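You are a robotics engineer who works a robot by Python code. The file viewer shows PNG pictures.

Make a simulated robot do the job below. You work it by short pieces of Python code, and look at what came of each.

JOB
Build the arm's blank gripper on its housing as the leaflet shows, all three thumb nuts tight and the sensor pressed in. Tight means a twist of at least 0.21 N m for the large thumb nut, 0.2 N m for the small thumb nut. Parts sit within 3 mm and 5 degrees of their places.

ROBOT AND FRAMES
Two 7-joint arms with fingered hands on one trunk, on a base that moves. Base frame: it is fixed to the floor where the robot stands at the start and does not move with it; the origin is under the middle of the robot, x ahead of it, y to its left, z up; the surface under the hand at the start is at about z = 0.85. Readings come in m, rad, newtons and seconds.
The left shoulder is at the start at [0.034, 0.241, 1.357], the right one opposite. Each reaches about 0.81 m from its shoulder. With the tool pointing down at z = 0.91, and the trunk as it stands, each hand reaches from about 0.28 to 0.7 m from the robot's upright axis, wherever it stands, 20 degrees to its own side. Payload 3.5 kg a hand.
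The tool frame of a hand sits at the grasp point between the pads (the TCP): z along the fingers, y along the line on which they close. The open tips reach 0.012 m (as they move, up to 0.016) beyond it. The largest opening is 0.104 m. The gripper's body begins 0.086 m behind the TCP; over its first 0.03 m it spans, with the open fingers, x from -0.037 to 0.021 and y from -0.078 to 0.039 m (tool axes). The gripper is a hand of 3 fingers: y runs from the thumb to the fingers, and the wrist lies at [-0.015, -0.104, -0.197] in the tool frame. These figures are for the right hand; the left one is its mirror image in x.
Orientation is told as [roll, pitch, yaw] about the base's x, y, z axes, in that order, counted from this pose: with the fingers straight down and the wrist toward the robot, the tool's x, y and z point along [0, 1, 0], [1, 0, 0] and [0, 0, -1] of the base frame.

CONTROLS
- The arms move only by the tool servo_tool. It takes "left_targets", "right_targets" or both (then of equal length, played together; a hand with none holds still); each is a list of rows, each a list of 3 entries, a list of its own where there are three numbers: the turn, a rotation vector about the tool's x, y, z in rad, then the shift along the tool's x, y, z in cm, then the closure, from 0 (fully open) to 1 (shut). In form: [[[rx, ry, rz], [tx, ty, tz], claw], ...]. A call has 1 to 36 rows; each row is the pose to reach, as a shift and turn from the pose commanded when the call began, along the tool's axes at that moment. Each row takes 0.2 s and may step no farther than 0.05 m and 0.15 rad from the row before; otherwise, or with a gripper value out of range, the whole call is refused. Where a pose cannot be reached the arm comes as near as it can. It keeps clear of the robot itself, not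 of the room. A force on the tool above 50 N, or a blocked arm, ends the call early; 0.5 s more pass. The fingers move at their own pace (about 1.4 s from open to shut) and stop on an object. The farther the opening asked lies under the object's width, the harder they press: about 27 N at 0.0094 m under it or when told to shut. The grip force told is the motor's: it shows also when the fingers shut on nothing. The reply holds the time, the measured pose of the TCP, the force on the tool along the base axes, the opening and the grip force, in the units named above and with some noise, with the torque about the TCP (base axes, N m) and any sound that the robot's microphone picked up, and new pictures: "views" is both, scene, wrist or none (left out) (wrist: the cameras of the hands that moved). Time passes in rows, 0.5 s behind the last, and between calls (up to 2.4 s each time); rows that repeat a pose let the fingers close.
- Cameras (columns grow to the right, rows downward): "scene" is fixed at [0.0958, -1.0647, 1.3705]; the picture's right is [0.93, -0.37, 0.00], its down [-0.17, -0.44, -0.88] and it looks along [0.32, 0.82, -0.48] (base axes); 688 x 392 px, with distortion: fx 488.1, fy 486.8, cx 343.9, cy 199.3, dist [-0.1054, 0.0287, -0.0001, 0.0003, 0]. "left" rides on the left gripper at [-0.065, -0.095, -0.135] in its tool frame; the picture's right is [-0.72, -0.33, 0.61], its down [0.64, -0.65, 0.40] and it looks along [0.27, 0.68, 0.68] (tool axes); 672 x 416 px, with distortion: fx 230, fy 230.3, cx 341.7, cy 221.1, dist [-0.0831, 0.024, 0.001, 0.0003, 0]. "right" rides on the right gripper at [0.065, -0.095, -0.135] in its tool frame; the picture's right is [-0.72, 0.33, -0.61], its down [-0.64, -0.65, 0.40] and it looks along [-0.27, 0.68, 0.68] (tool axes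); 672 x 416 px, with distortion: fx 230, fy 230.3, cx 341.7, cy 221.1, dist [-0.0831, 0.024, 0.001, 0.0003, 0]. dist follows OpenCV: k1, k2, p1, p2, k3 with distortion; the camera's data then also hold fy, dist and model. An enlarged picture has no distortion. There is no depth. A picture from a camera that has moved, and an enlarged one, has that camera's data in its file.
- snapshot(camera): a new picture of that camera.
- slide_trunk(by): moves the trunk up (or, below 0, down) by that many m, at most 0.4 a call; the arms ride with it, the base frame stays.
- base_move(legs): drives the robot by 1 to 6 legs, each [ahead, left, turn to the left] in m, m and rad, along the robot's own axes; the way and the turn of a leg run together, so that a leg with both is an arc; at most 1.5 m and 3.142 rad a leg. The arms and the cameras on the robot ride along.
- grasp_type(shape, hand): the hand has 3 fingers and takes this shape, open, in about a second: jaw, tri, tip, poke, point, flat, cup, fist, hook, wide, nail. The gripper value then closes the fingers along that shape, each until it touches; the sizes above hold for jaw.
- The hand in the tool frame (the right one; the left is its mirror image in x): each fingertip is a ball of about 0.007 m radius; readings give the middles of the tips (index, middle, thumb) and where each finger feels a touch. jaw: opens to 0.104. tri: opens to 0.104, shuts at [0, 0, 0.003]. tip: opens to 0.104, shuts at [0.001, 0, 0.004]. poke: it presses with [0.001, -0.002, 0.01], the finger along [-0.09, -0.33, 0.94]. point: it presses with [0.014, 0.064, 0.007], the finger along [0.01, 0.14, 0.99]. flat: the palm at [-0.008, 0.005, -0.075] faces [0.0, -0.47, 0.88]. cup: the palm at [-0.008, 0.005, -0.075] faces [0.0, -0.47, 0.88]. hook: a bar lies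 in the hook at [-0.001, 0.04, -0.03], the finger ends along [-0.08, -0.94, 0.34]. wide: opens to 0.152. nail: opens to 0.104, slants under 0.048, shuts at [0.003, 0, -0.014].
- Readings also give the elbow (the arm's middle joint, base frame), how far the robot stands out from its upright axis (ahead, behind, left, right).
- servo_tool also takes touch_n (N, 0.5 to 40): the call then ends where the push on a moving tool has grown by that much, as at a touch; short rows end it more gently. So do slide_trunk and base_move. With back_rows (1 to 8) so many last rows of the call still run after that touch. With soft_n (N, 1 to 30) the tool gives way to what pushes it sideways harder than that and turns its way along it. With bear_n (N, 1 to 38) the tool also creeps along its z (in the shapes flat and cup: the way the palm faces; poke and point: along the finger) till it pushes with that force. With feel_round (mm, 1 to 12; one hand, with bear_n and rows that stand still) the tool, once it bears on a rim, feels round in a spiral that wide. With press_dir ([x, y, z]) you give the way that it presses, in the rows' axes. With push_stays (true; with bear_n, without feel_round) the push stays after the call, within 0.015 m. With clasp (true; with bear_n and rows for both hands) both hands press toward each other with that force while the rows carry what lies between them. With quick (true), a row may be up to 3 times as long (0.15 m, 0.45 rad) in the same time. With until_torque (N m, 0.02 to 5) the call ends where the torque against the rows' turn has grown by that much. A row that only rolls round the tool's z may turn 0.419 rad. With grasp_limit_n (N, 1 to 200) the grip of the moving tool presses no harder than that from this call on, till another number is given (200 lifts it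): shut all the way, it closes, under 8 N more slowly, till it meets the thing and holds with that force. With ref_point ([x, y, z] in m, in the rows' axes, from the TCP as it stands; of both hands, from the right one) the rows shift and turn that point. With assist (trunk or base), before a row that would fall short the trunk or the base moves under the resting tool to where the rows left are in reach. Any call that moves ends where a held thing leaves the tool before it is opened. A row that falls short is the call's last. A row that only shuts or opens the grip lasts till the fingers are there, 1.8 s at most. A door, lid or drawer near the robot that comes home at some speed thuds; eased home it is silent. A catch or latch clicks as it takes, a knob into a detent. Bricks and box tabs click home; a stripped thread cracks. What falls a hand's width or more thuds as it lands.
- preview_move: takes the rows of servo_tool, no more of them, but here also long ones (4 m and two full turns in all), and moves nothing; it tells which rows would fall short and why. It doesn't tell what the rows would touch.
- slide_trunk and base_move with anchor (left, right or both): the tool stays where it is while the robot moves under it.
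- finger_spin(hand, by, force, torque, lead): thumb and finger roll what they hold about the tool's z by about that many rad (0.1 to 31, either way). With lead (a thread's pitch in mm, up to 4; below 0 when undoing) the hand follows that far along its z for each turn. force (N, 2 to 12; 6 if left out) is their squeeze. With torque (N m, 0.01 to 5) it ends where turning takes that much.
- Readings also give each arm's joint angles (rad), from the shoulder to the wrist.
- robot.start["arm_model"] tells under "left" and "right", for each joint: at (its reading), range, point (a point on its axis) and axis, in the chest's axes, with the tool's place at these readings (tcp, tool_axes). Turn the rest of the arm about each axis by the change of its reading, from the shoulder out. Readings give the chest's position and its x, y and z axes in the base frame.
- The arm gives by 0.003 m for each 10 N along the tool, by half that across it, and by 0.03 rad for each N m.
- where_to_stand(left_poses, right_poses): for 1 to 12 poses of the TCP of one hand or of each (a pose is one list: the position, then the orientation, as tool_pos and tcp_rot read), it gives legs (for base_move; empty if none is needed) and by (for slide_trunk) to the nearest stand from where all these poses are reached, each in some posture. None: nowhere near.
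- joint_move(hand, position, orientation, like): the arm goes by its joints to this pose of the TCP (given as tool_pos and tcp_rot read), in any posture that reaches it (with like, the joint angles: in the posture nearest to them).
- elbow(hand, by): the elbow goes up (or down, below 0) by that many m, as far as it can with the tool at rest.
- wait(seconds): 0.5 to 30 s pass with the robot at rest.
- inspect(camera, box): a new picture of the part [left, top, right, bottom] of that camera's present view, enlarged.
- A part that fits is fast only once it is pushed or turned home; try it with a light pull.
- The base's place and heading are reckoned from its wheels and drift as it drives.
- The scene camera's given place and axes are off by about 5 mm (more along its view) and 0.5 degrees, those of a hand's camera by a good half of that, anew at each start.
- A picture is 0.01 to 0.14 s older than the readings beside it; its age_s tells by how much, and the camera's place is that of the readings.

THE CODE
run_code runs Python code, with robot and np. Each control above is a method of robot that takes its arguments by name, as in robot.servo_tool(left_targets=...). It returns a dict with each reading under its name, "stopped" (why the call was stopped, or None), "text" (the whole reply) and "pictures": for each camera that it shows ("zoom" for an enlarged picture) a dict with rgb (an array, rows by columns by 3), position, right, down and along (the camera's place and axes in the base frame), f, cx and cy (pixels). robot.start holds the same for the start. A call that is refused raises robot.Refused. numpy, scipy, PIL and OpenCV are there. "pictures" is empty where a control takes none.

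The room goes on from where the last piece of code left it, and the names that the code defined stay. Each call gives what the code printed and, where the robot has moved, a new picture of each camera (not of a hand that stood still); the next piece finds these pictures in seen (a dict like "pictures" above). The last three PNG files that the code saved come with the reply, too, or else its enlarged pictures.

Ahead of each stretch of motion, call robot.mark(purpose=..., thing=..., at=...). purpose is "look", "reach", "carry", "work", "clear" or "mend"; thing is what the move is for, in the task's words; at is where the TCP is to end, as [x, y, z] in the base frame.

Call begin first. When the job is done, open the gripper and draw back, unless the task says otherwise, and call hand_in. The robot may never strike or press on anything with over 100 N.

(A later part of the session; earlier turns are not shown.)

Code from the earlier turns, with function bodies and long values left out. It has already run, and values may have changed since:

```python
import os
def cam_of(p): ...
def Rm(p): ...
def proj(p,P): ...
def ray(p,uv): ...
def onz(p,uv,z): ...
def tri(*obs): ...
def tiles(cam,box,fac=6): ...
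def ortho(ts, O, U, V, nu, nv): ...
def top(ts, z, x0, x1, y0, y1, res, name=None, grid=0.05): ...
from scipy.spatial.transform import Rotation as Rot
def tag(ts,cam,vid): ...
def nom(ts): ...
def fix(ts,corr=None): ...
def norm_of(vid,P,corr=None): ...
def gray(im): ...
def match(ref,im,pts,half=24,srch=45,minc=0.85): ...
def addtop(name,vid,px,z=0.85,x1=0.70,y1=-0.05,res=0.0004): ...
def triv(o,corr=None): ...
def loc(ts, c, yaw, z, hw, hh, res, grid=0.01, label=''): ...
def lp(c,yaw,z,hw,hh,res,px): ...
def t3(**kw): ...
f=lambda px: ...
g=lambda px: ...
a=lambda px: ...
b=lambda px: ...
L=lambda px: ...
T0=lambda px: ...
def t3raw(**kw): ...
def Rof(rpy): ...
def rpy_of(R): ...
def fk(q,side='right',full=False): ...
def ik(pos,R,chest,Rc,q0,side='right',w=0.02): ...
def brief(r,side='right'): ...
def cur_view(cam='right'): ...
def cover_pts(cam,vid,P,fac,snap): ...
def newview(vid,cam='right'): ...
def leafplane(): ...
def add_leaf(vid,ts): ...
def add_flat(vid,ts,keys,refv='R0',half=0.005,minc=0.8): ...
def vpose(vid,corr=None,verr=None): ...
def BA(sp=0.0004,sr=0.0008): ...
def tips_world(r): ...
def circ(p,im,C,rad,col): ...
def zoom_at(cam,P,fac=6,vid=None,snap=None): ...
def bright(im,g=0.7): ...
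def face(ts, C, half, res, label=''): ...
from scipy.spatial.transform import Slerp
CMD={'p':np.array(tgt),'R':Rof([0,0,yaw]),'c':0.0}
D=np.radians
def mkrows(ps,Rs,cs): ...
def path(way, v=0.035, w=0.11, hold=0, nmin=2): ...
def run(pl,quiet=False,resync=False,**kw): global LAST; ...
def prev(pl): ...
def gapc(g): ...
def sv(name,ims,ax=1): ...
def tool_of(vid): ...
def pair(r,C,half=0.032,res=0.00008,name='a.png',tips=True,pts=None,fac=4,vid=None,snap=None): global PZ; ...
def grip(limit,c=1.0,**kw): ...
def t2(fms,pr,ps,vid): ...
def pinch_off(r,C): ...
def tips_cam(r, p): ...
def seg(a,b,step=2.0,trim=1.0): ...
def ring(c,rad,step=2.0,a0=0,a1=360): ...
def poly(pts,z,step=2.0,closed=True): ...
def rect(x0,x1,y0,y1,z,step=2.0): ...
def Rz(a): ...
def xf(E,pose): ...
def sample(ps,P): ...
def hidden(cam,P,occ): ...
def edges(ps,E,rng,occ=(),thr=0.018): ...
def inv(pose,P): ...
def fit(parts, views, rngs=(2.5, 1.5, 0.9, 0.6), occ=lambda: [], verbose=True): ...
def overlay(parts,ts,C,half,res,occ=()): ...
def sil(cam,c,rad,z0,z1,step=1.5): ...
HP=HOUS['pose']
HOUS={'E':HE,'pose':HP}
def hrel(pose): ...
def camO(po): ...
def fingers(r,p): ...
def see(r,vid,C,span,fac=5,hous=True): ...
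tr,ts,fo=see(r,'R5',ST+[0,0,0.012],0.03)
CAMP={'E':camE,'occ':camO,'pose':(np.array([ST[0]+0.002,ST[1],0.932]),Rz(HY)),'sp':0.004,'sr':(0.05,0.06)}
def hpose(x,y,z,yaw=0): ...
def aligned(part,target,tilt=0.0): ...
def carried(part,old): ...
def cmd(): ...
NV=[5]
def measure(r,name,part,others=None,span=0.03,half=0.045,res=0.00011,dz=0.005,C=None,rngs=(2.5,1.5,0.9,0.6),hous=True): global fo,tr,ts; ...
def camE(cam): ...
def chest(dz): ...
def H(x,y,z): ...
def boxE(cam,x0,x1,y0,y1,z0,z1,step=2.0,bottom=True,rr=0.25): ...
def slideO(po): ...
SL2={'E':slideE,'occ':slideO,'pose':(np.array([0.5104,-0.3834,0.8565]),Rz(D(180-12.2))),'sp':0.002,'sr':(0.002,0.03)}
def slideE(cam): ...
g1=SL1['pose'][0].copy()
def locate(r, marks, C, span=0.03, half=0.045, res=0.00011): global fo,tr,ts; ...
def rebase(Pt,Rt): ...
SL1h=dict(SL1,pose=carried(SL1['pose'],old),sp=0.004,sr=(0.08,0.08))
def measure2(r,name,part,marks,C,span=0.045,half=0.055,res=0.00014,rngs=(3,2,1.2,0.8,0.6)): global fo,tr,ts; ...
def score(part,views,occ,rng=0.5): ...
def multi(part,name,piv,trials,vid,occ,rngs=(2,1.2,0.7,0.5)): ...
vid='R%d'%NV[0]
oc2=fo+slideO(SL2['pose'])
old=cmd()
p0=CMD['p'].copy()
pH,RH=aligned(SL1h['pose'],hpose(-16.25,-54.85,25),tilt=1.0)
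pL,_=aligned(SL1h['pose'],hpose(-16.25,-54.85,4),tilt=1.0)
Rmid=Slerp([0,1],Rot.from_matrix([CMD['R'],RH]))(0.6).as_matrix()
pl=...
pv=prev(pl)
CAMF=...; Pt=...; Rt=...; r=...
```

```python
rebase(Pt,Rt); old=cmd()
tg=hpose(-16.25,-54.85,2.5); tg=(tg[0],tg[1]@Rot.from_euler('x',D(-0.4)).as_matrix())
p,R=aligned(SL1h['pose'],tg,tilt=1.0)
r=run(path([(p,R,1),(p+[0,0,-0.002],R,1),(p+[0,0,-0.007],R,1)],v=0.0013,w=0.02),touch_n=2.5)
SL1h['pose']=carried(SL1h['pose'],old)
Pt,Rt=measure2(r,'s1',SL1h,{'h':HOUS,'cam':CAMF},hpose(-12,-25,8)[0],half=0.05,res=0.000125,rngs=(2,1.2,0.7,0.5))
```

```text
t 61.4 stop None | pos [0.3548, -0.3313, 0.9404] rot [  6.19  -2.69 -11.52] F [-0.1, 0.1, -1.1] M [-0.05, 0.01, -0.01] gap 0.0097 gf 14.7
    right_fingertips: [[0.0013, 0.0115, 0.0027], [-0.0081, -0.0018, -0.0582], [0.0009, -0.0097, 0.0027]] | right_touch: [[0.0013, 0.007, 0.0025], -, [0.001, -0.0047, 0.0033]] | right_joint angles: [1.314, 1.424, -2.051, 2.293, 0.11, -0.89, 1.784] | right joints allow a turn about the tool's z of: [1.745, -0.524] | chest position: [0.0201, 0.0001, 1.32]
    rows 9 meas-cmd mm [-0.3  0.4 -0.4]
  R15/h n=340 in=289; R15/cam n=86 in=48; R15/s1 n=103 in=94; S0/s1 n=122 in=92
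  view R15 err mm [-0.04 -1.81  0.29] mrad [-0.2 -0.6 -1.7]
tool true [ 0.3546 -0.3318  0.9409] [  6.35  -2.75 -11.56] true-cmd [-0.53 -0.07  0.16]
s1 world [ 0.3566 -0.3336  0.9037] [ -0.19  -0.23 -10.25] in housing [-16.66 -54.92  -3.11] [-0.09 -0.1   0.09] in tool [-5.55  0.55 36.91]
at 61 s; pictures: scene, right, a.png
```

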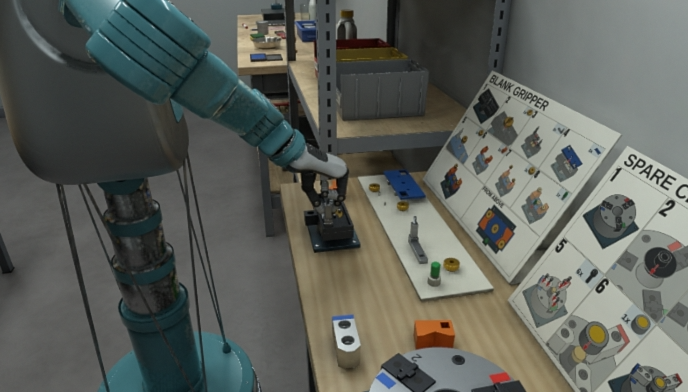

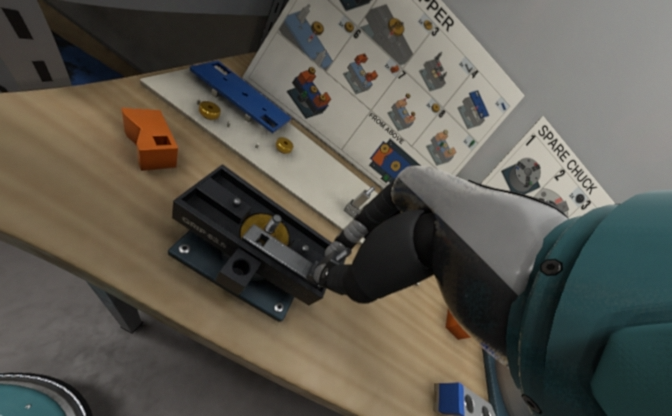

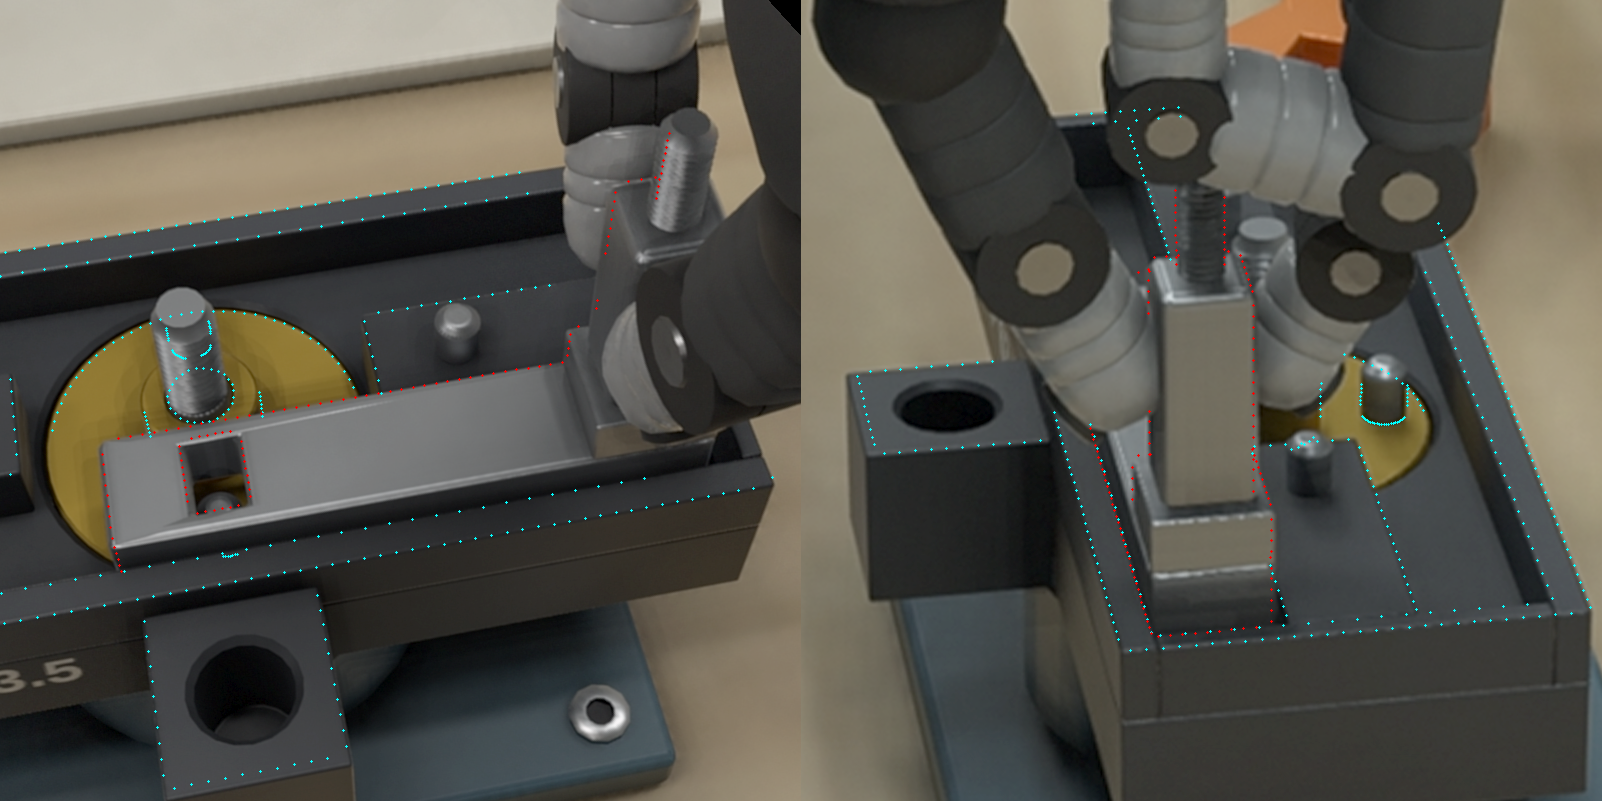

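```python
old=cmd(); p=CMD['p']+HP[1]@np.array([0.0002,0.0001,0])
r=run(path([(p+[0,0,-0.005],None,1),(p+[0,0,-0.0075],None,1)],v=0.0013),touch_n=2.5)
SL1h['pose']=hpose(-16.4,-54.9,-9.8)
Pt,Rt=measure2(r,'s1',SL1h,{'h':HOUS},hpose(-12,-25,8)[0],half=0.05,res=0.000125,rngs=(1.5,1.0,0.7,0.5))
```

```text
t 63.4 stop stopped in row 7 (right hand): the force on the tool changed by as much as was asked; the commanded pose now lies on the row's line, as far along as the tool got | pos [0.3563, -0.3326, 0.9351] rot [  6.25  -2.75 -11.52] F [0.1, 0.4, 0.1] M [-0.04, 0.03, -0.01] gap 0.0097 gf 15.1
    right_fingertips: [[0.0013, 0.0115, 0.0027], [-0.0081, -0.0018, -0.0582], [0.0009, -0.0097, 0.0027]] | right_touch: [[0.0012, 0.0063, 0.0027], -, [0.0014, -0.005, 0.0027]] | right_joint angles: [1.299, 1.412, -2.053, 2.274, 0.089, -0.883, 1.803] | right joints allow a turn about the tool's z of: [1.745, -0.524] | chest position: [0.0199, 0.0002, 1.32] | stopped in row 7 (right hand): the force on the tool changed by as much as was asked; the commanded pose now lies on the row's line, as far along as the tool got
    rows 8 meas-cmd mm [ 0.9 -1.   1.8]
  R16/h n=349 in=288; R16/s1 n=102 in=92; S0/s1 n=81 in=62
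  view R16 err mm [-0.49 -0.44 -0.1 ] mrad [ 0.3 -1.1 -2.4]
tool true [ 0.3552 -0.3322  0.9349] [  6.35  -2.85 -11.55] true-cmd [-1.08  0.39 -0.16]
s1 world [ 0.357  -0.3333  0.8979] [ 1.03  0.19 -9.79] in housing [-16.32 -54.55  -8.94] [1.14 0.32 0.55] in tool [-4.84  0.16 36.79]
at 63 s; pictures: scene, right, a.png
```

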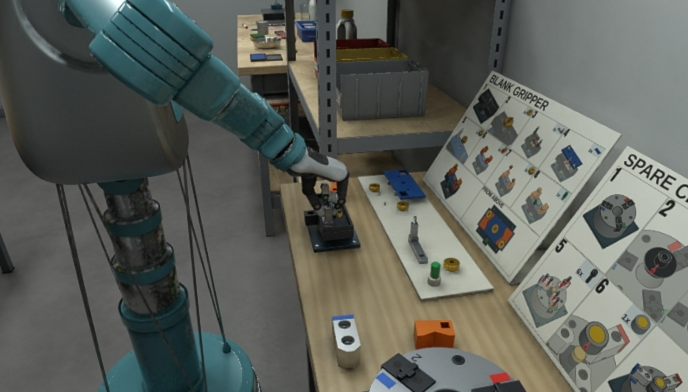

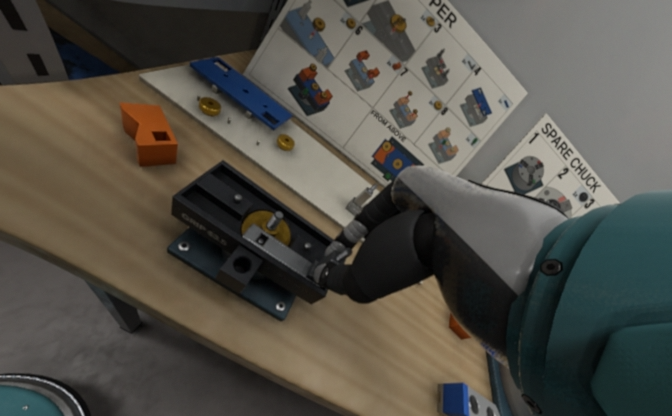

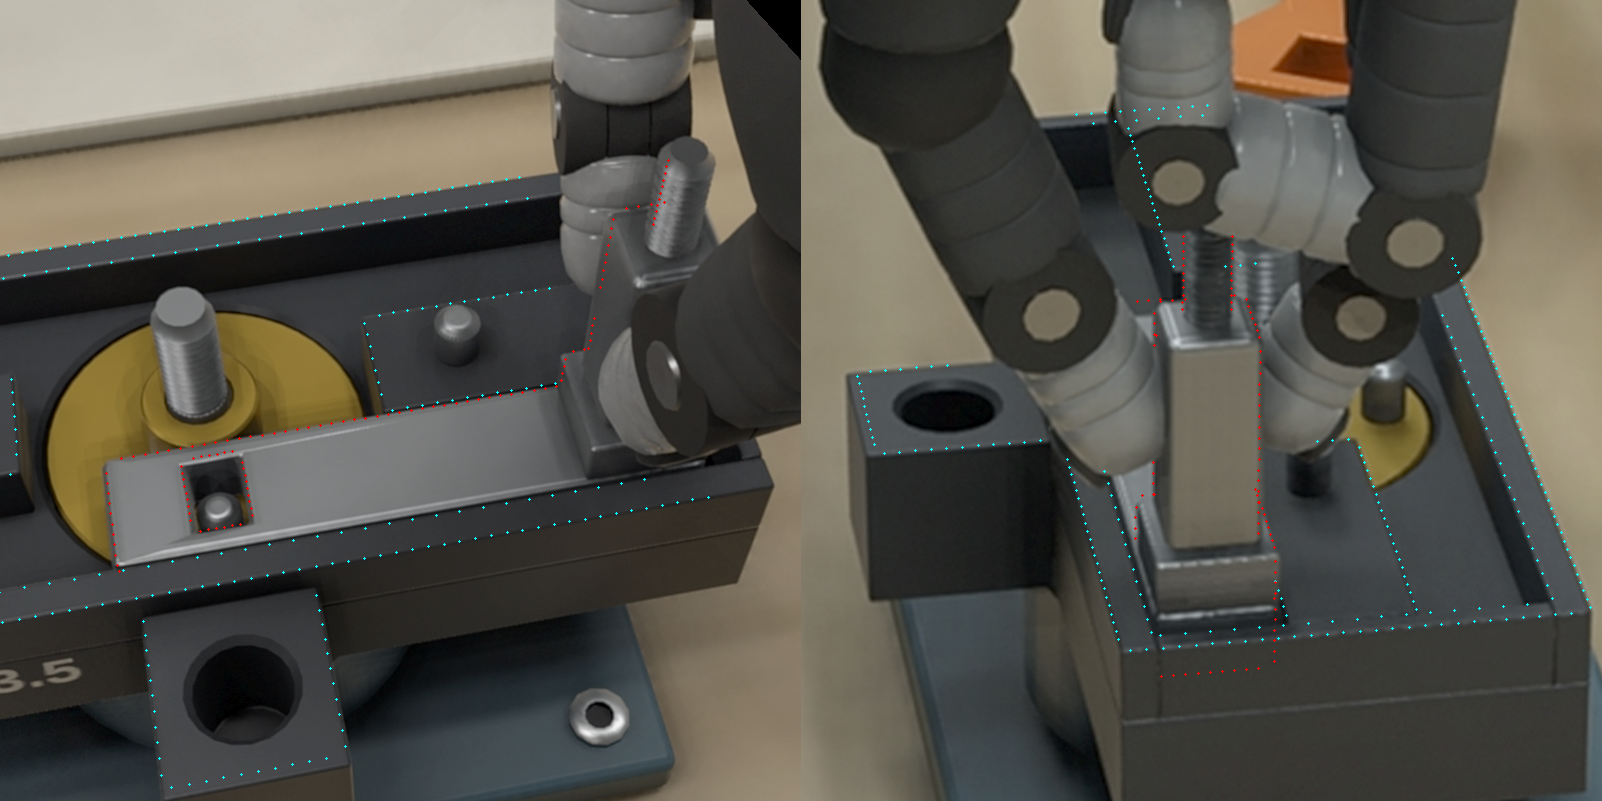

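```python
rebase(Pt,Rt); p=CMD['p'].copy(); g2=SL2['pose'][0].copy()
robot.mark(purpose='clear',thing='first slide (leaflet step 3)',at=[float(p[0]),float(p[1]),0.975])
r=run(([p,p,p+[0,0,0.003],p+[0,0,0.014],p+[0.001,-0.001,0.03],p+[0.004,-0.002,0.04]],[CMD['R']]*6,[gapc(0.018),gapc(0.026),gapc(0.030),gapc(0.032),gapc(0.032),gapc(0.032)]),quiet=True)
HOUS['occ']=lambda po:[('b',po,(24.6,-70,-25),(28.7,70,-0.3)),('b',po,(-28.7,-70,-25),(-24.6,70,-0.3)),('b',po,(-7.8,23.9,-25),(7.8,70,-0.3)),('b',po,(-7.8,-70,-25),(7.8,-23.9,-0.3)),('b',po,(-28,-70,-25),(28,70,-10.3)),('b',po,(-28,-69.8,-25),(28,-67.1,-0.3)),('b',po,(-28,67.1,-25),(28,69.8,-0.3)),('c',po,(-3.9,-3.9,-5),(3.9,3.9,17.8))]
SL1h['pose']=hpose(-16.3,-54.6,-9.8)
Pt,Rt=measure2(r,'s1',SL1h,{'h':HOUS},hpose(-12,-25,12)[0],half=0.05,res=0.000125,rngs=(1.5,1.0,0.7,0.5))
os.replace('a.png','b.png')
rebase(Pt,Rt)
robot.mark(purpose='reach',thing='second slide (leaflet step 3)',at=[float(g2[0]),float(g2[1]),0.895])
Rg=Rof([0,0,D(-12.2)])
pl=path([((0.44,-0.362,0.972),Rg,None),((g2[0]-0.005,g2[1]+0.001,0.945),Rg,None),((g2[0],g2[1],0.908),Rg,None)],v=0.028,hold=1)
r=run(pl)
Pt,Rt=locate(r,{'s2':SL2},g2+[-0.005,-0.02,0.03],span=0.045,half=0.055,res=0.00014)
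print('post axis in tool',(Rt.T@(g2+[0,0,0.034]-Pt)*1000).round(2))
```

```text
t 66.1 stop None | pos [0.3604, -0.3325, 0.9744] rot [  6.19  -2.75 -11.52] F [0.0, 0.1, 0.6] M [0.01, -0.01, 0.01] gap 0.0323 gf 0.0
    rows 6 meas-cmd mm [ 1.2  1.7 -0.5]
  R17/h n=389 in=332; R17/s1 n=131 in=113; S0/s1 n=118 in=65
  view R17 err mm [-0.86  0.13 -0.62] mrad [ 0.6 -1.3 -4.3]
tool true [ 0.3594 -0.3336  0.9746] [  6.33  -2.8  -11.55] true-cmd [ 0.19  0.65 -0.3 ]
s1 world [ 0.3574 -0.3335  0.8977] [ -0.21   0.04 -10.42] in housing [-15.98 -54.65  -9.16] [-0.1   0.18 -0.08] in tool [-8.82 -5.78 76.27]
t 68.7 stop None | pos [0.5098, -0.3832, 0.9084] rot [  0.11   0.11 -12.09] F [0.0, 0.0, 0.0] M [0.0, -0.01, -0.04] gap 0.0323 gf 0.0
    right_fingertips: [[0.0006, 0.0231, 0.0051], [-0.0087, -0.0038, -0.0483], [0.0004, -0.0234, 0.0026]] | right_joint angles: [1.382, 1.051, -1.963, 1.606, 0.607, -0.677, 1.401] | right joints allow a turn about the tool's z of: [2.094, -0.349] | chest position: [0.0192, -0.0005, 1.3179]
    rows 11 meas-cmd mm [0.  0.5 0.4]
  R18/s2 n=91 in=85
  view R18 err mm [ 0.03 -1.44 -1.12] mrad [-2.5  1.  -0.4]
tool true [ 0.5101 -0.3843  0.9069] [  0.08   0.09 -12.15] true-cmd [ 0.28 -0.62 -1.07]
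post axis in tool [ 0.52 -0.38 16.  ]
at 69 s; pictures: scene, right, b.png, a.png
```

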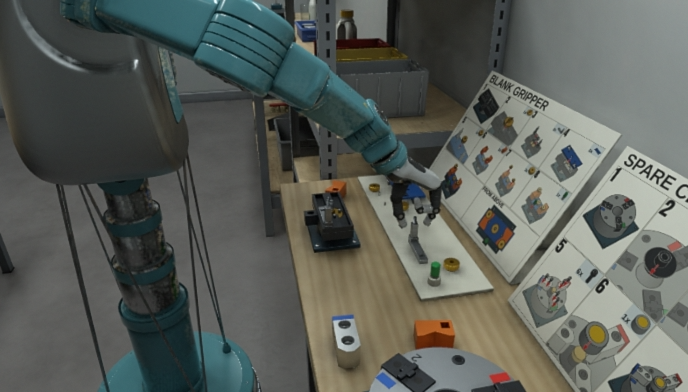

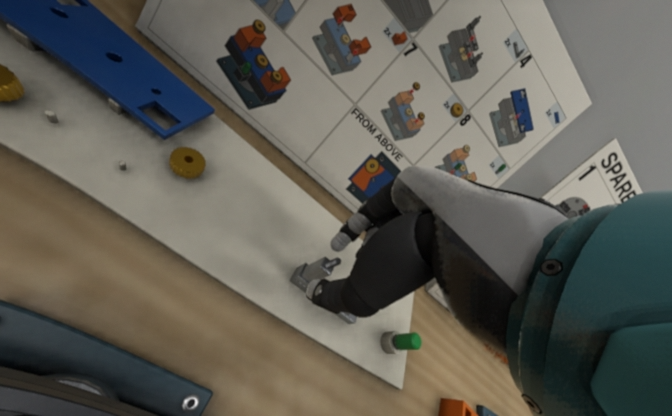

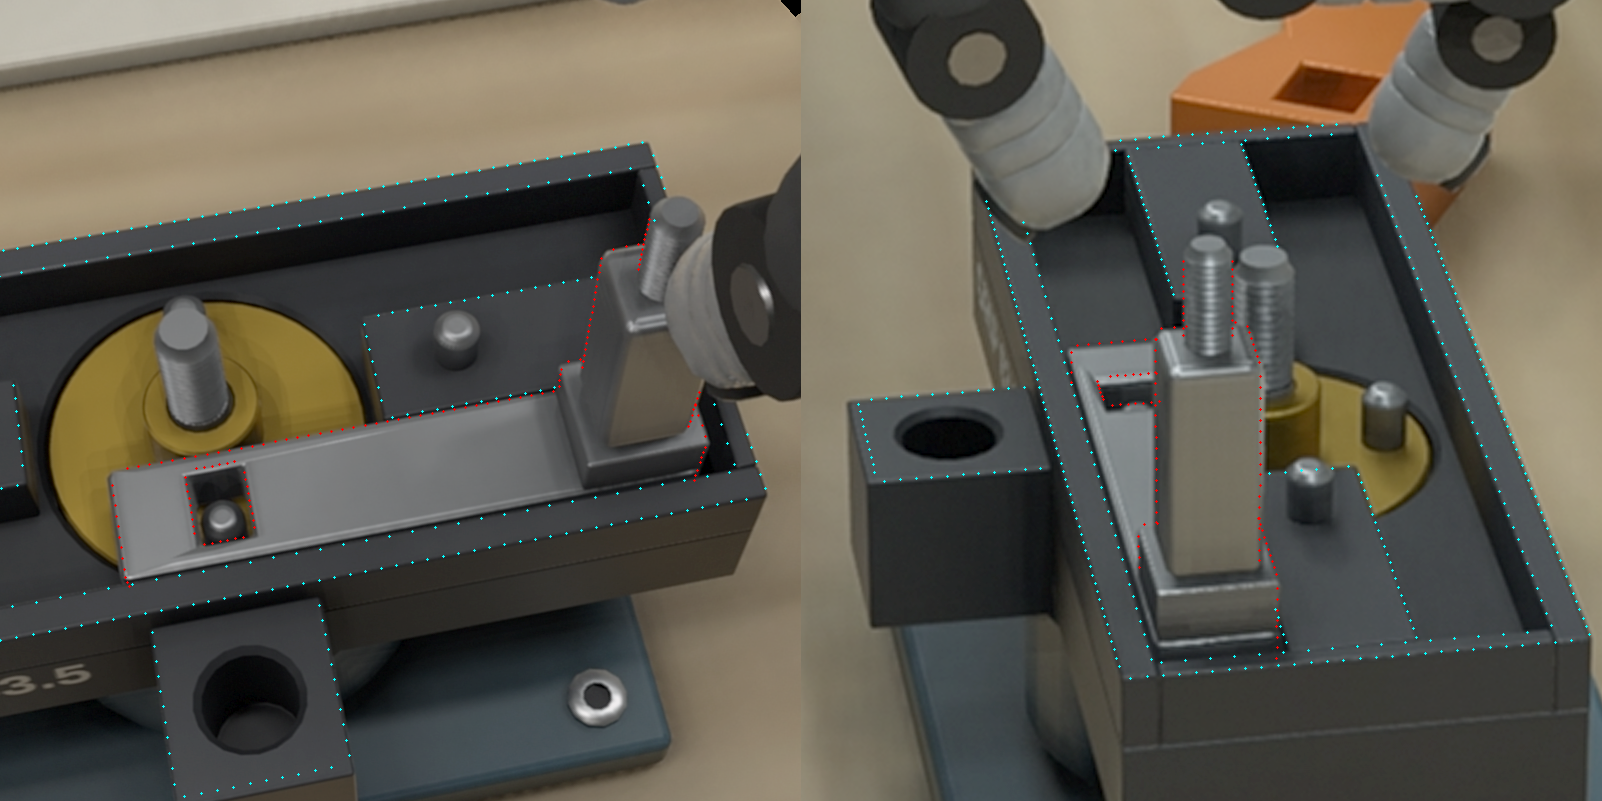

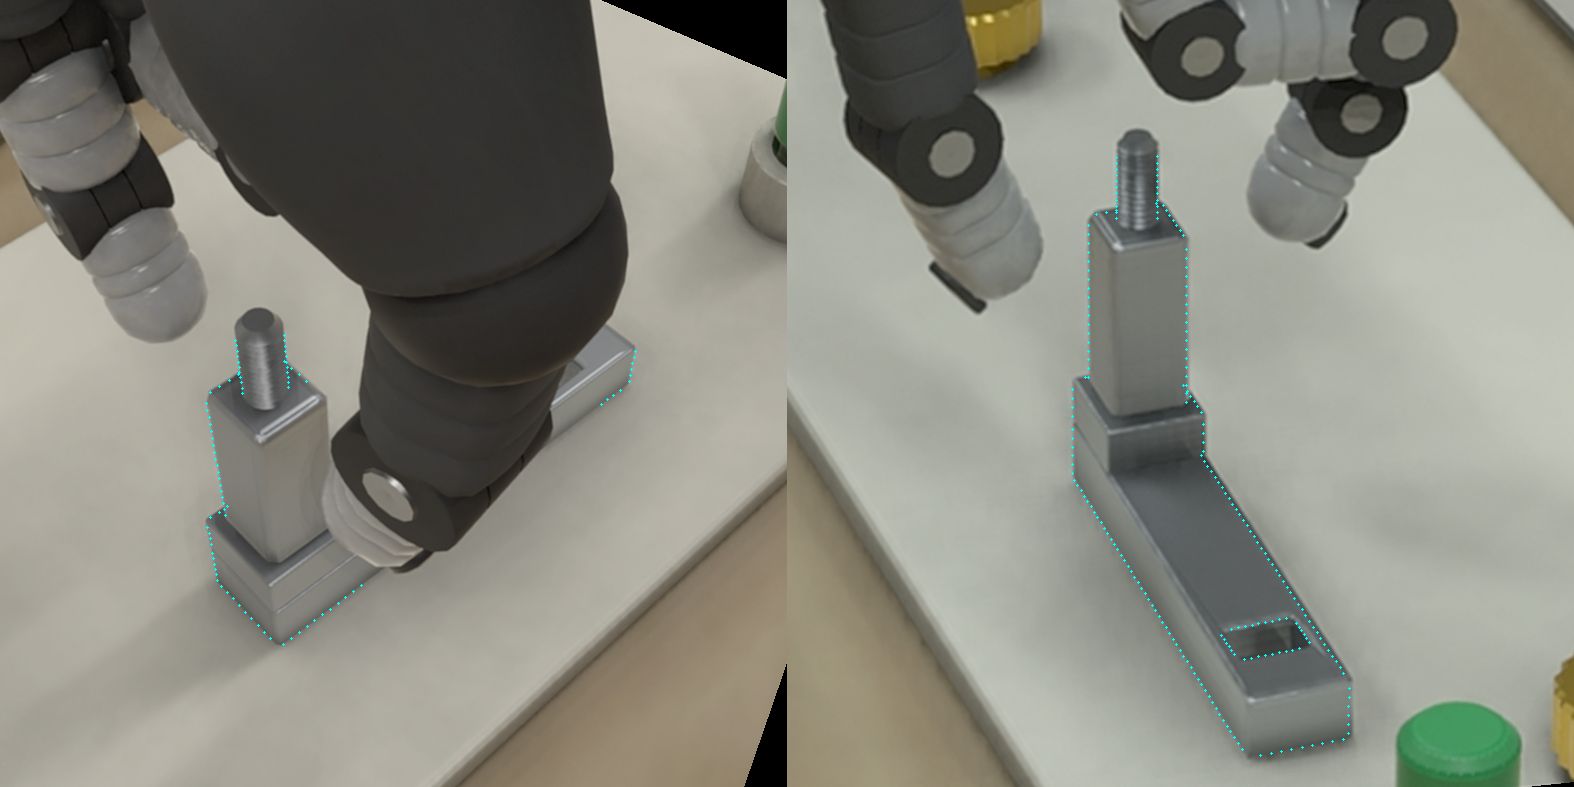

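```python
rebase(Pt,Rt)
pg=g2+[0,0,0.0355]-Rg@np.array([0.0012,0.0005,0.0038])
r=run(path([(pg+[0,0,0.003],Rg,gapc(0.026)),(pg,Rg,gapc(0.022))],v=0.005),touch_n=3,quiet=True)
assert not r['stopped']
r=grip(15)
assert r['right_gripper_force']>12 and 0.006<r['right_finger_gap']<0.014
PL2=hpose(16.25,54.0,-10)[0]
robot.mark(purpose='carry',thing='second slide (leaflet step 3)',at=[float(PL2[0]),float(PL2[1]),0.936])
old=cmd(); p0=CMD['p'].copy()
P2,R2_=SL2['pose']; pw=P2+[0,0,0.0355]; dR=Rot.from_rotvec(R2_@D(np.array([-6.0,-2.0,0]))).as_matrix()
SL2h=dict(SL2,pose=(pw+dR@(P2-pw),dR@R2_),sp=0.004,sr=(0.08,0.08))
pH,RH=aligned(SL2h['pose'],hpose(16.5,54.0,24,180),tilt=1.0); print(pH.round(4),np.degrees(rpy_of(RH)).round(1))
Rmid=Slerp([0,1],Rot.from_matrix([CMD['R'],RH]))(0.5).as_matrix()
pl=path([(p0+[0,0,0.012],CMD['R'],1),(p0+[-0.004,0.012,0.045],Rmid,1),(np.array([0.47,-0.30,pH[2]+0.002]),RH,1),(pH,RH,1)],v=0.022,w=0.08,hold=1)
pv=prev(pl)
if 'every row is in reach' in pv['text']:
    r=run(pl); SL2h['pose']=carried(SL2h['pose'],old); SL1F=dict(SL1h,sp=None); keep=SL2h['pose']
    Pt,Rt=measure2(r,'s2',SL2h,{'h':HOUS,'s1':SL1F},hpose(12,28,30)[0],half=0.05,res=0.000125,rngs=(3,2,1.2,0.7,0.5))
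    vid='R%d'%NV[0]; oc2=fo+slideO(SL1F['pose']); print('score',score(SL2h,(tr,ts),oc2))
```

```text
t 70.0 stop None | pos [0.5093, -0.3845, 0.8994] rot [  0.11   0.11 -12.09] F [-0.1, 0.1, -0.1] M [-0.01, 0.0, 0.0] gap 0.023 gf 0.1
    rows 4 meas-cmd mm [0.3 0.3 3.2]
t 71.1 stop None | pos [0.5092, -0.3846, 0.8991] rot [  0.11   0.11 -12.09] F [0.3, 0.0, 0.3] M [-0.05, 0.0, -0.05] gap 0.0081 gf 15.0
    right_mean force: [0.19, 0.08, 0.25] | right_fingertips: [[0.0024, 0.0102, 0.0037], [-0.0093, -0.0034, -0.048], [-0.0001, -0.0108, 0.0035]] | right_touch: [[0.0025, 0.006, 0.0043], -, [0.0017, -0.0061, 0.0029]] | right_joint angles: [1.353, 1.042, -1.957, 1.585, 0.581, -0.661, 1.422] | right joints allow a turn about the tool's z of: [2.094, -0.524] | chest position: [0.0193, -0.0006, 1.3179]
    rows 1 meas-cmd mm [0.2 0.2 2.9]
[ 0.4078 -0.2329  0.9701] [ -6.1  -2.3 -10.2]
preview: every row is in reach | right fingertips at the last pose, as now bent (base frame): [[0.419, -0.232, 0.968], [0.402, -0.235, 1.021], [0.398, -0.231, 0.968]]
t 74.2 stop None | pos [0.4094, -0.2317, 0.9698] rot [ -6.13  -1.95 -10.43] F [0.6, 0.2, -1.8] M [0.05, -0.03, 0.01] gap 0.0068 gf 14.6
    right_fingertips: [[0.0012, 0.0103, 0.0045], [-0.0094, -0.002, -0.0579], [0.0021, -0.0114, 0.0028]] | right_touch: [[0.0002, 0.0061, 0.004], -, [0.0011, -0.0061, 0.0036]] | right_joint angles: [1.391, 0.906, -1.916, 2.238, 0.431, -1.44, 1.735] | right joints allow a turn about the tool's z of: [1.396, -1.222] | chest position: [0.0191, -0.0005, 1.3214]
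    rows 14 meas-cmd mm [ 1.6  1.2 -0.3]
  R19/h n=333 in=305; R19/s1 n=166 in=118; R19/s2 n=56 in=38; S0/s2 n=180 in=133
  view R19 err mm [-0.16  0.02 -0.74] mrad [-2.1  0.8 -2.5]
tool true [ 0.4086 -0.2317  0.9704] [ -6.03  -1.97 -10.55] true-cmd [0.78 1.19 0.29]
s2 world [ 0.4094 -0.2324  0.9294] [ -0.38  -0.37 165.28] in housing [17.12 54.06 22.65] [ -0.48  -0.51 175.62] in tool [ 3.79 -0.48 40.85]
score 0.532033426183844
at 74 s; pictures: scene, right, a.png
```

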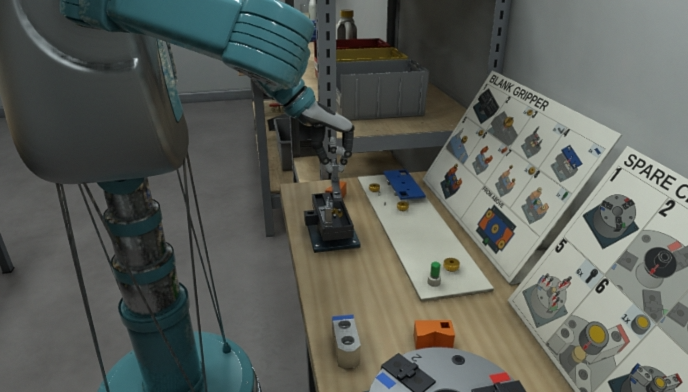

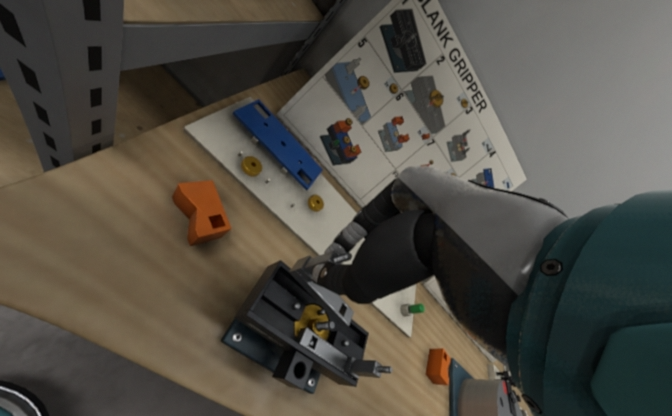

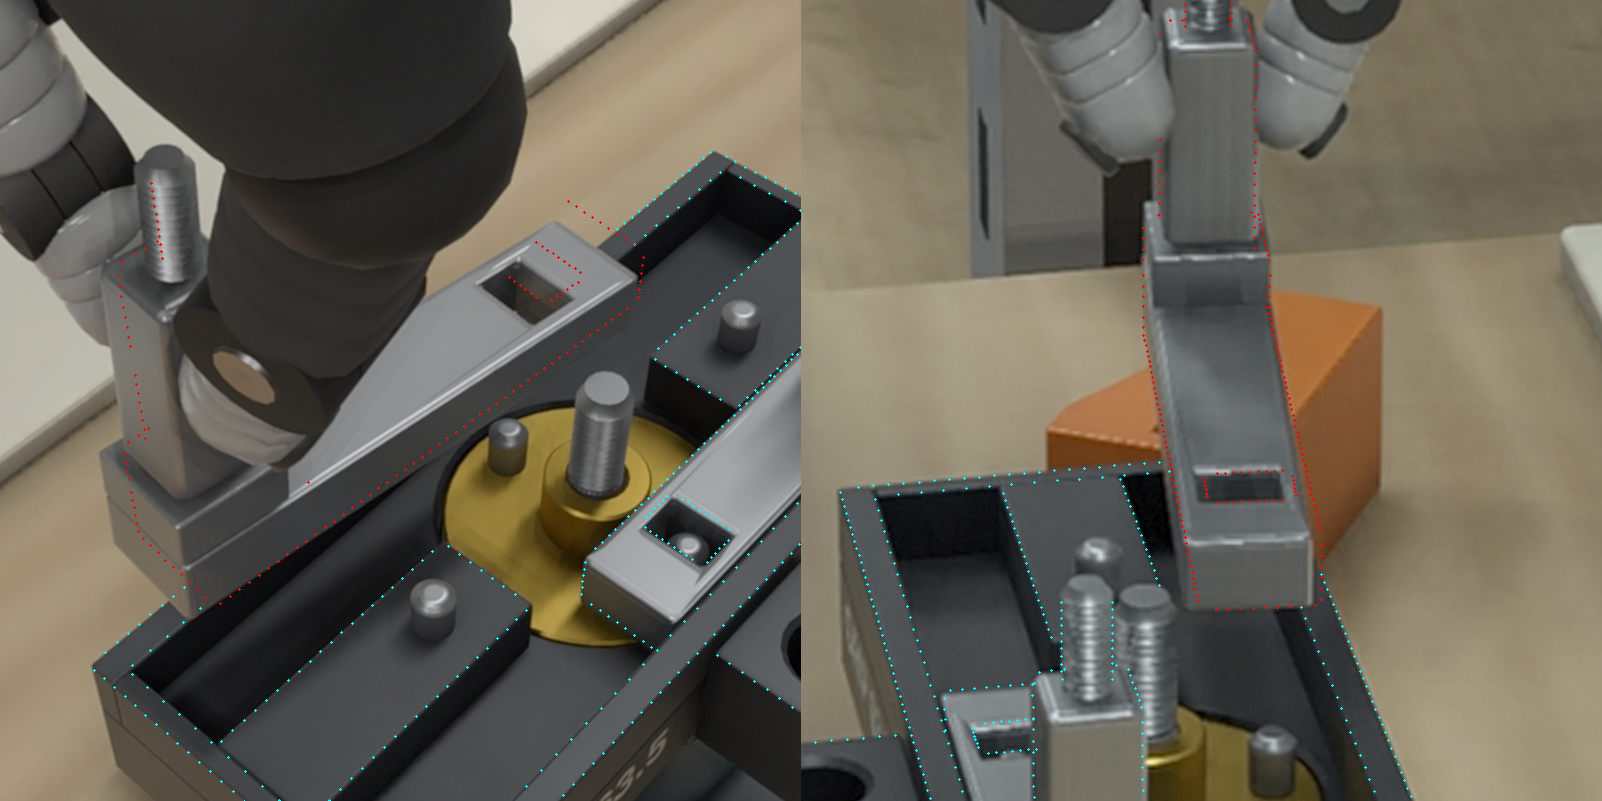

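```python
oc2=fo+slideO(SL1F['pose'])+HOUS['occ'](HP)
multi(SL2h,'s2',(0,0,36),[((a_,0,c_),tuple(HP[1]@np.array(dp,float))) for a_ in(0,-3) for c_ in(-1,1) for dp in((0,3,-1.5),(0,1.5,-1))],vid,oc2)
print(hrel(SL2h['pose']))
sv('a.png',[overlay({'s2':SL2h,'h':HOUS},t,hpose(12,28,30)[0],0.05,0.000125,fo) for t in (tr,ts)])
```

```text
best score 0.80
(array([17.39, 57.34, 22.86]), array([ -2.25,  -1.39, 174.18]))
at 74 s; pictures: a.png
```

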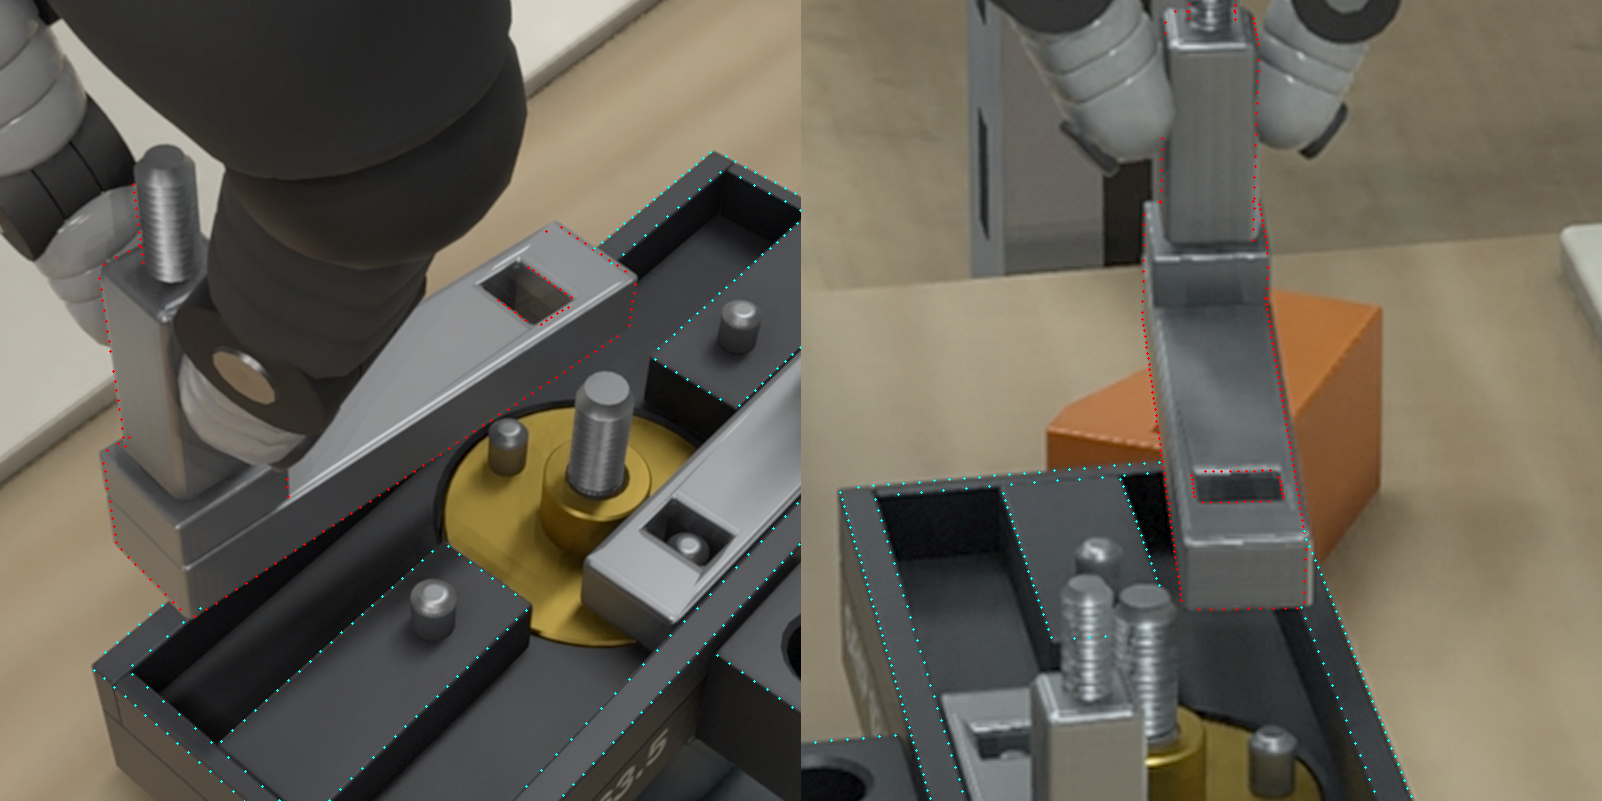

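```python
CAMP['sr']=(0.002,0.06); CAMP['sp']=0.0006
fit({'cam':CAMP,'h':HOUS,'s1':SL1F,'s2':dict(SL2h,sp=None)},{vid:(tr,False),'S0':(ts,False)},occ=lambda:fo,rngs=(1.2,0.8,0.5))
pinF=inv(HP,CAMP['pose'][0]+CAMP['pose'][1]@[0.0162,0,0.008])*1000; print(hrel(CAMP['pose']),pinF)
rebase(Pt,Rt); old=cmd()
def tg2(z):
    t=hpose(16.25,54.1+pinF[1],z,180); return (t[0],t[1]@Rot.from_euler('x',D(-0.5)).as_matrix())
p,R=aligned(SL2h['pose'],tg2(3.8),tilt=1.0)
r=run(path([(p+[0,0,0.012],R,1),(p,R,1)],v=0.006,w=0.04,hold=1),touch_n=3)
SL2h['pose']=carried(SL2h['pose'],old)
Pt,Rt=measure2(r,'s2',SL2h,{'h':HOUS,'s1':SL1F},hpose(12,28,15)[0],half=0.05,res=0.000125,rngs=(2.5,1.5,1.0,0.7,0.5))
vid='R%d'%NV[0]; oc2=fo+slideO(SL1F['pose'])+HOUS['occ'](HP); print('score',score(SL2h,(tr,ts),oc2))
```

```text
R19/cam n=95 in=89; S0/cam n=70 in=60
(array([ -0.36,  -0.5 , -17.88]), array([0.45, 0.15, 1.42])) [15.85933266 -0.15632391 -9.92713167]
t 76.0 stop None | pos [0.4062, -0.2344, 0.953] rot [-7.96 -3.27 -4.53] F [0.1, -0.3, -0.8] M [0.02, -0.04, 0.05] gap 0.0064 gf 14.7
    right_fingertips: [[0.0012, 0.0103, 0.0045], [-0.0094, -0.002, -0.0579], [0.0001, -0.0112, 0.003]] | right_touch: [[0.0005, 0.006, 0.0039], -, [0.0006, -0.0064, 0.0028]] | right_joint angles: [1.389, 0.911, -1.991, 2.231, 0.328, -1.379, 1.695] | right joints allow a turn about the tool's z of: [1.571, -1.047] | chest position: [0.019, 0.0, 1.3169]
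    rows 8 meas-cmd mm [-0.2 -0.7  1.6]
  R20/h n=340 in=316; R20/s1 n=153 in=112; R20/s2 n=79 in=56; S0/s2 n=109 in=70
  view R20 err mm [-0.22 -0.91 -0.34] mrad [-0.4  0.  -2.5]
tool true [ 0.4061 -0.2344  0.9523] [-8.1  -3.35 -4.61] true-cmd [-0.31 -0.75  0.97]
s2 world [ 0.4077 -0.2344  0.9117] [ -0.32  -0.23 169.8 ] in housing [15.81 51.89  5.03] [  -0.43   -0.36 -179.86] in tool [ 5.9  -0.72 40.19]
score 0.3881019830028329
at 76 s; pictures: scene, right, a.png
```

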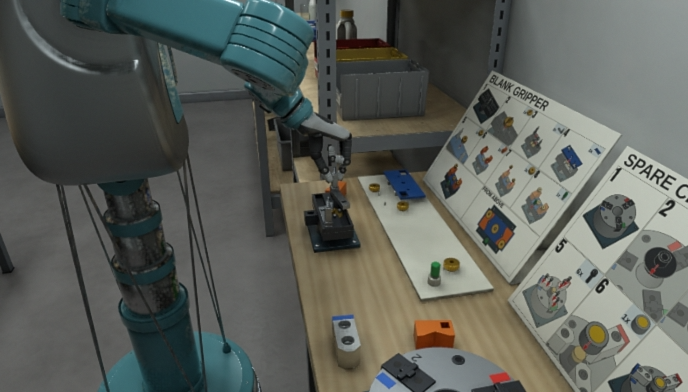

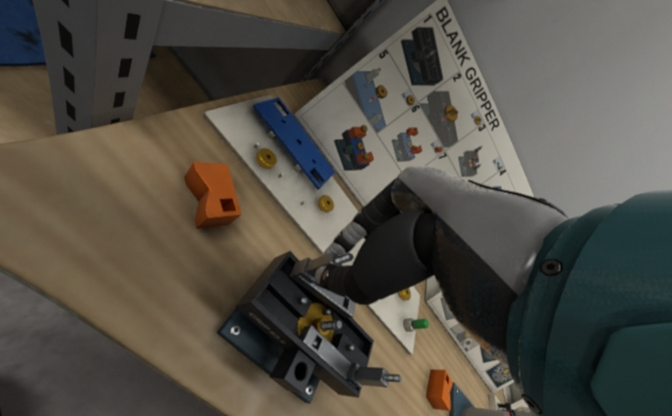

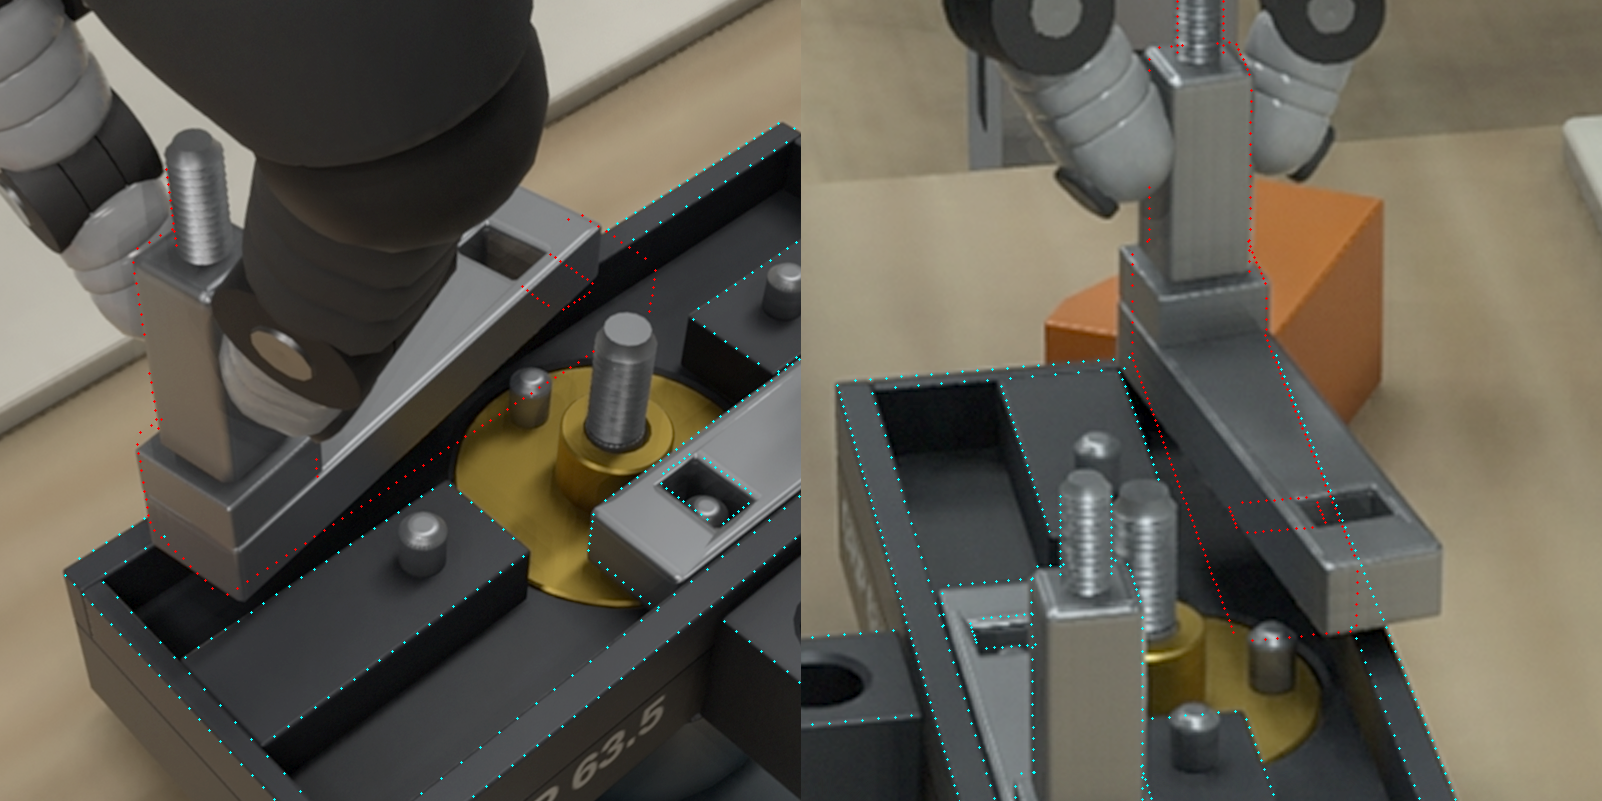

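```python
multi(SL2h,'s2',(0,0,36),[((a_,0,c_),(0,0,0)) for a_ in(0,2) for c_ in(8,10,12)],vid,oc2)
print(hrel(SL2h['pose']))
sv('b.png',[overlay({'s2':SL2h,'h':HOUS},t,hpose(12,28,15)[0],0.05,0.000125,fo) for t in (tr,ts)])
if score(SL2h,(tr,ts),oc2)>0.65:
    rebase(Pt,Rt); old=cmd()
    p,R=aligned(SL2h['pose'],tg2(3.5),tilt=1.0); print(np.degrees(rpy_of(R)))
    r=run(path([(p,R,1)],v=0.002,w=0.025,hold=1),touch_n=3)
    SL2h['pose']=carried(SL2h['pose'],old)
    Pt,Rt=measure2(r,'s2',SL2h,{'h':HOUS,'s1':SL1F},hpose(12,28,15)[0],half=0.05,res=0.000125,rngs=(2.5,1.5,1.0,0.7,0.5))
    vid='R%d'%NV[0]; oc2=fo+slideO(SL1F['pose'])+HOUS['occ'](HP); print('score',score(SL2h,(tr,ts),oc2))
```

```text
best score 0.78
(array([14.59, 51.86,  5.09]), array([  -0.72,   -1.73, -169.95]))
[ -8.16201564  -5.11005827 -14.65106361]
t 78.4 stop None | pos [0.4072, -0.2327, 0.9522] rot [ -8.02  -5.39 -14.21] F [-0.5, 0.7, -1.7] M [0.02, 0.01, 0.0] gap 0.0065 gf 15.0
    right_fingertips: [[0.0012, 0.0103, 0.0045], [-0.0094, -0.002, -0.0579], [0.0001, -0.0112, 0.003]] | right_touch: [[0.0011, 0.006, 0.0039], -, [0.0, -0.0059, 0.0023]] | right_joint angles: [1.332, 0.836, -1.944, 2.21, 0.337, -1.552, 1.84] | right joints allow a turn about the tool's z of: [1.222, -1.222] | chest position: [0.019, 0.0, 1.3169]
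    rows 11 meas-cmd mm [ 0.4 -0.5  1.5]
  R21/h n=313 in=278; R21/s1 n=125 in=72; R21/s2 n=66 in=54; S0/s2 n=174 in=122
  view R21 err mm [-0.04 -0.54  0.03] mrad [-0.5 -0.6 -3.3]
tool true [ 0.4063 -0.232   0.9508] [ -7.99  -5.44 -14.36] true-cmd [-0.52  0.26  0.15]
s2 world [ 0.4091 -0.2311  0.9104] [ -1.55   1.24 170.46] in housing [16.61 55.34  3.67] [  -1.66    1.11 -179.2 ] in tool [ 7.13 -1.34 39.93]
score 0.588957055214724
at 78 s; pictures: scene, right, b.png, a.png
```

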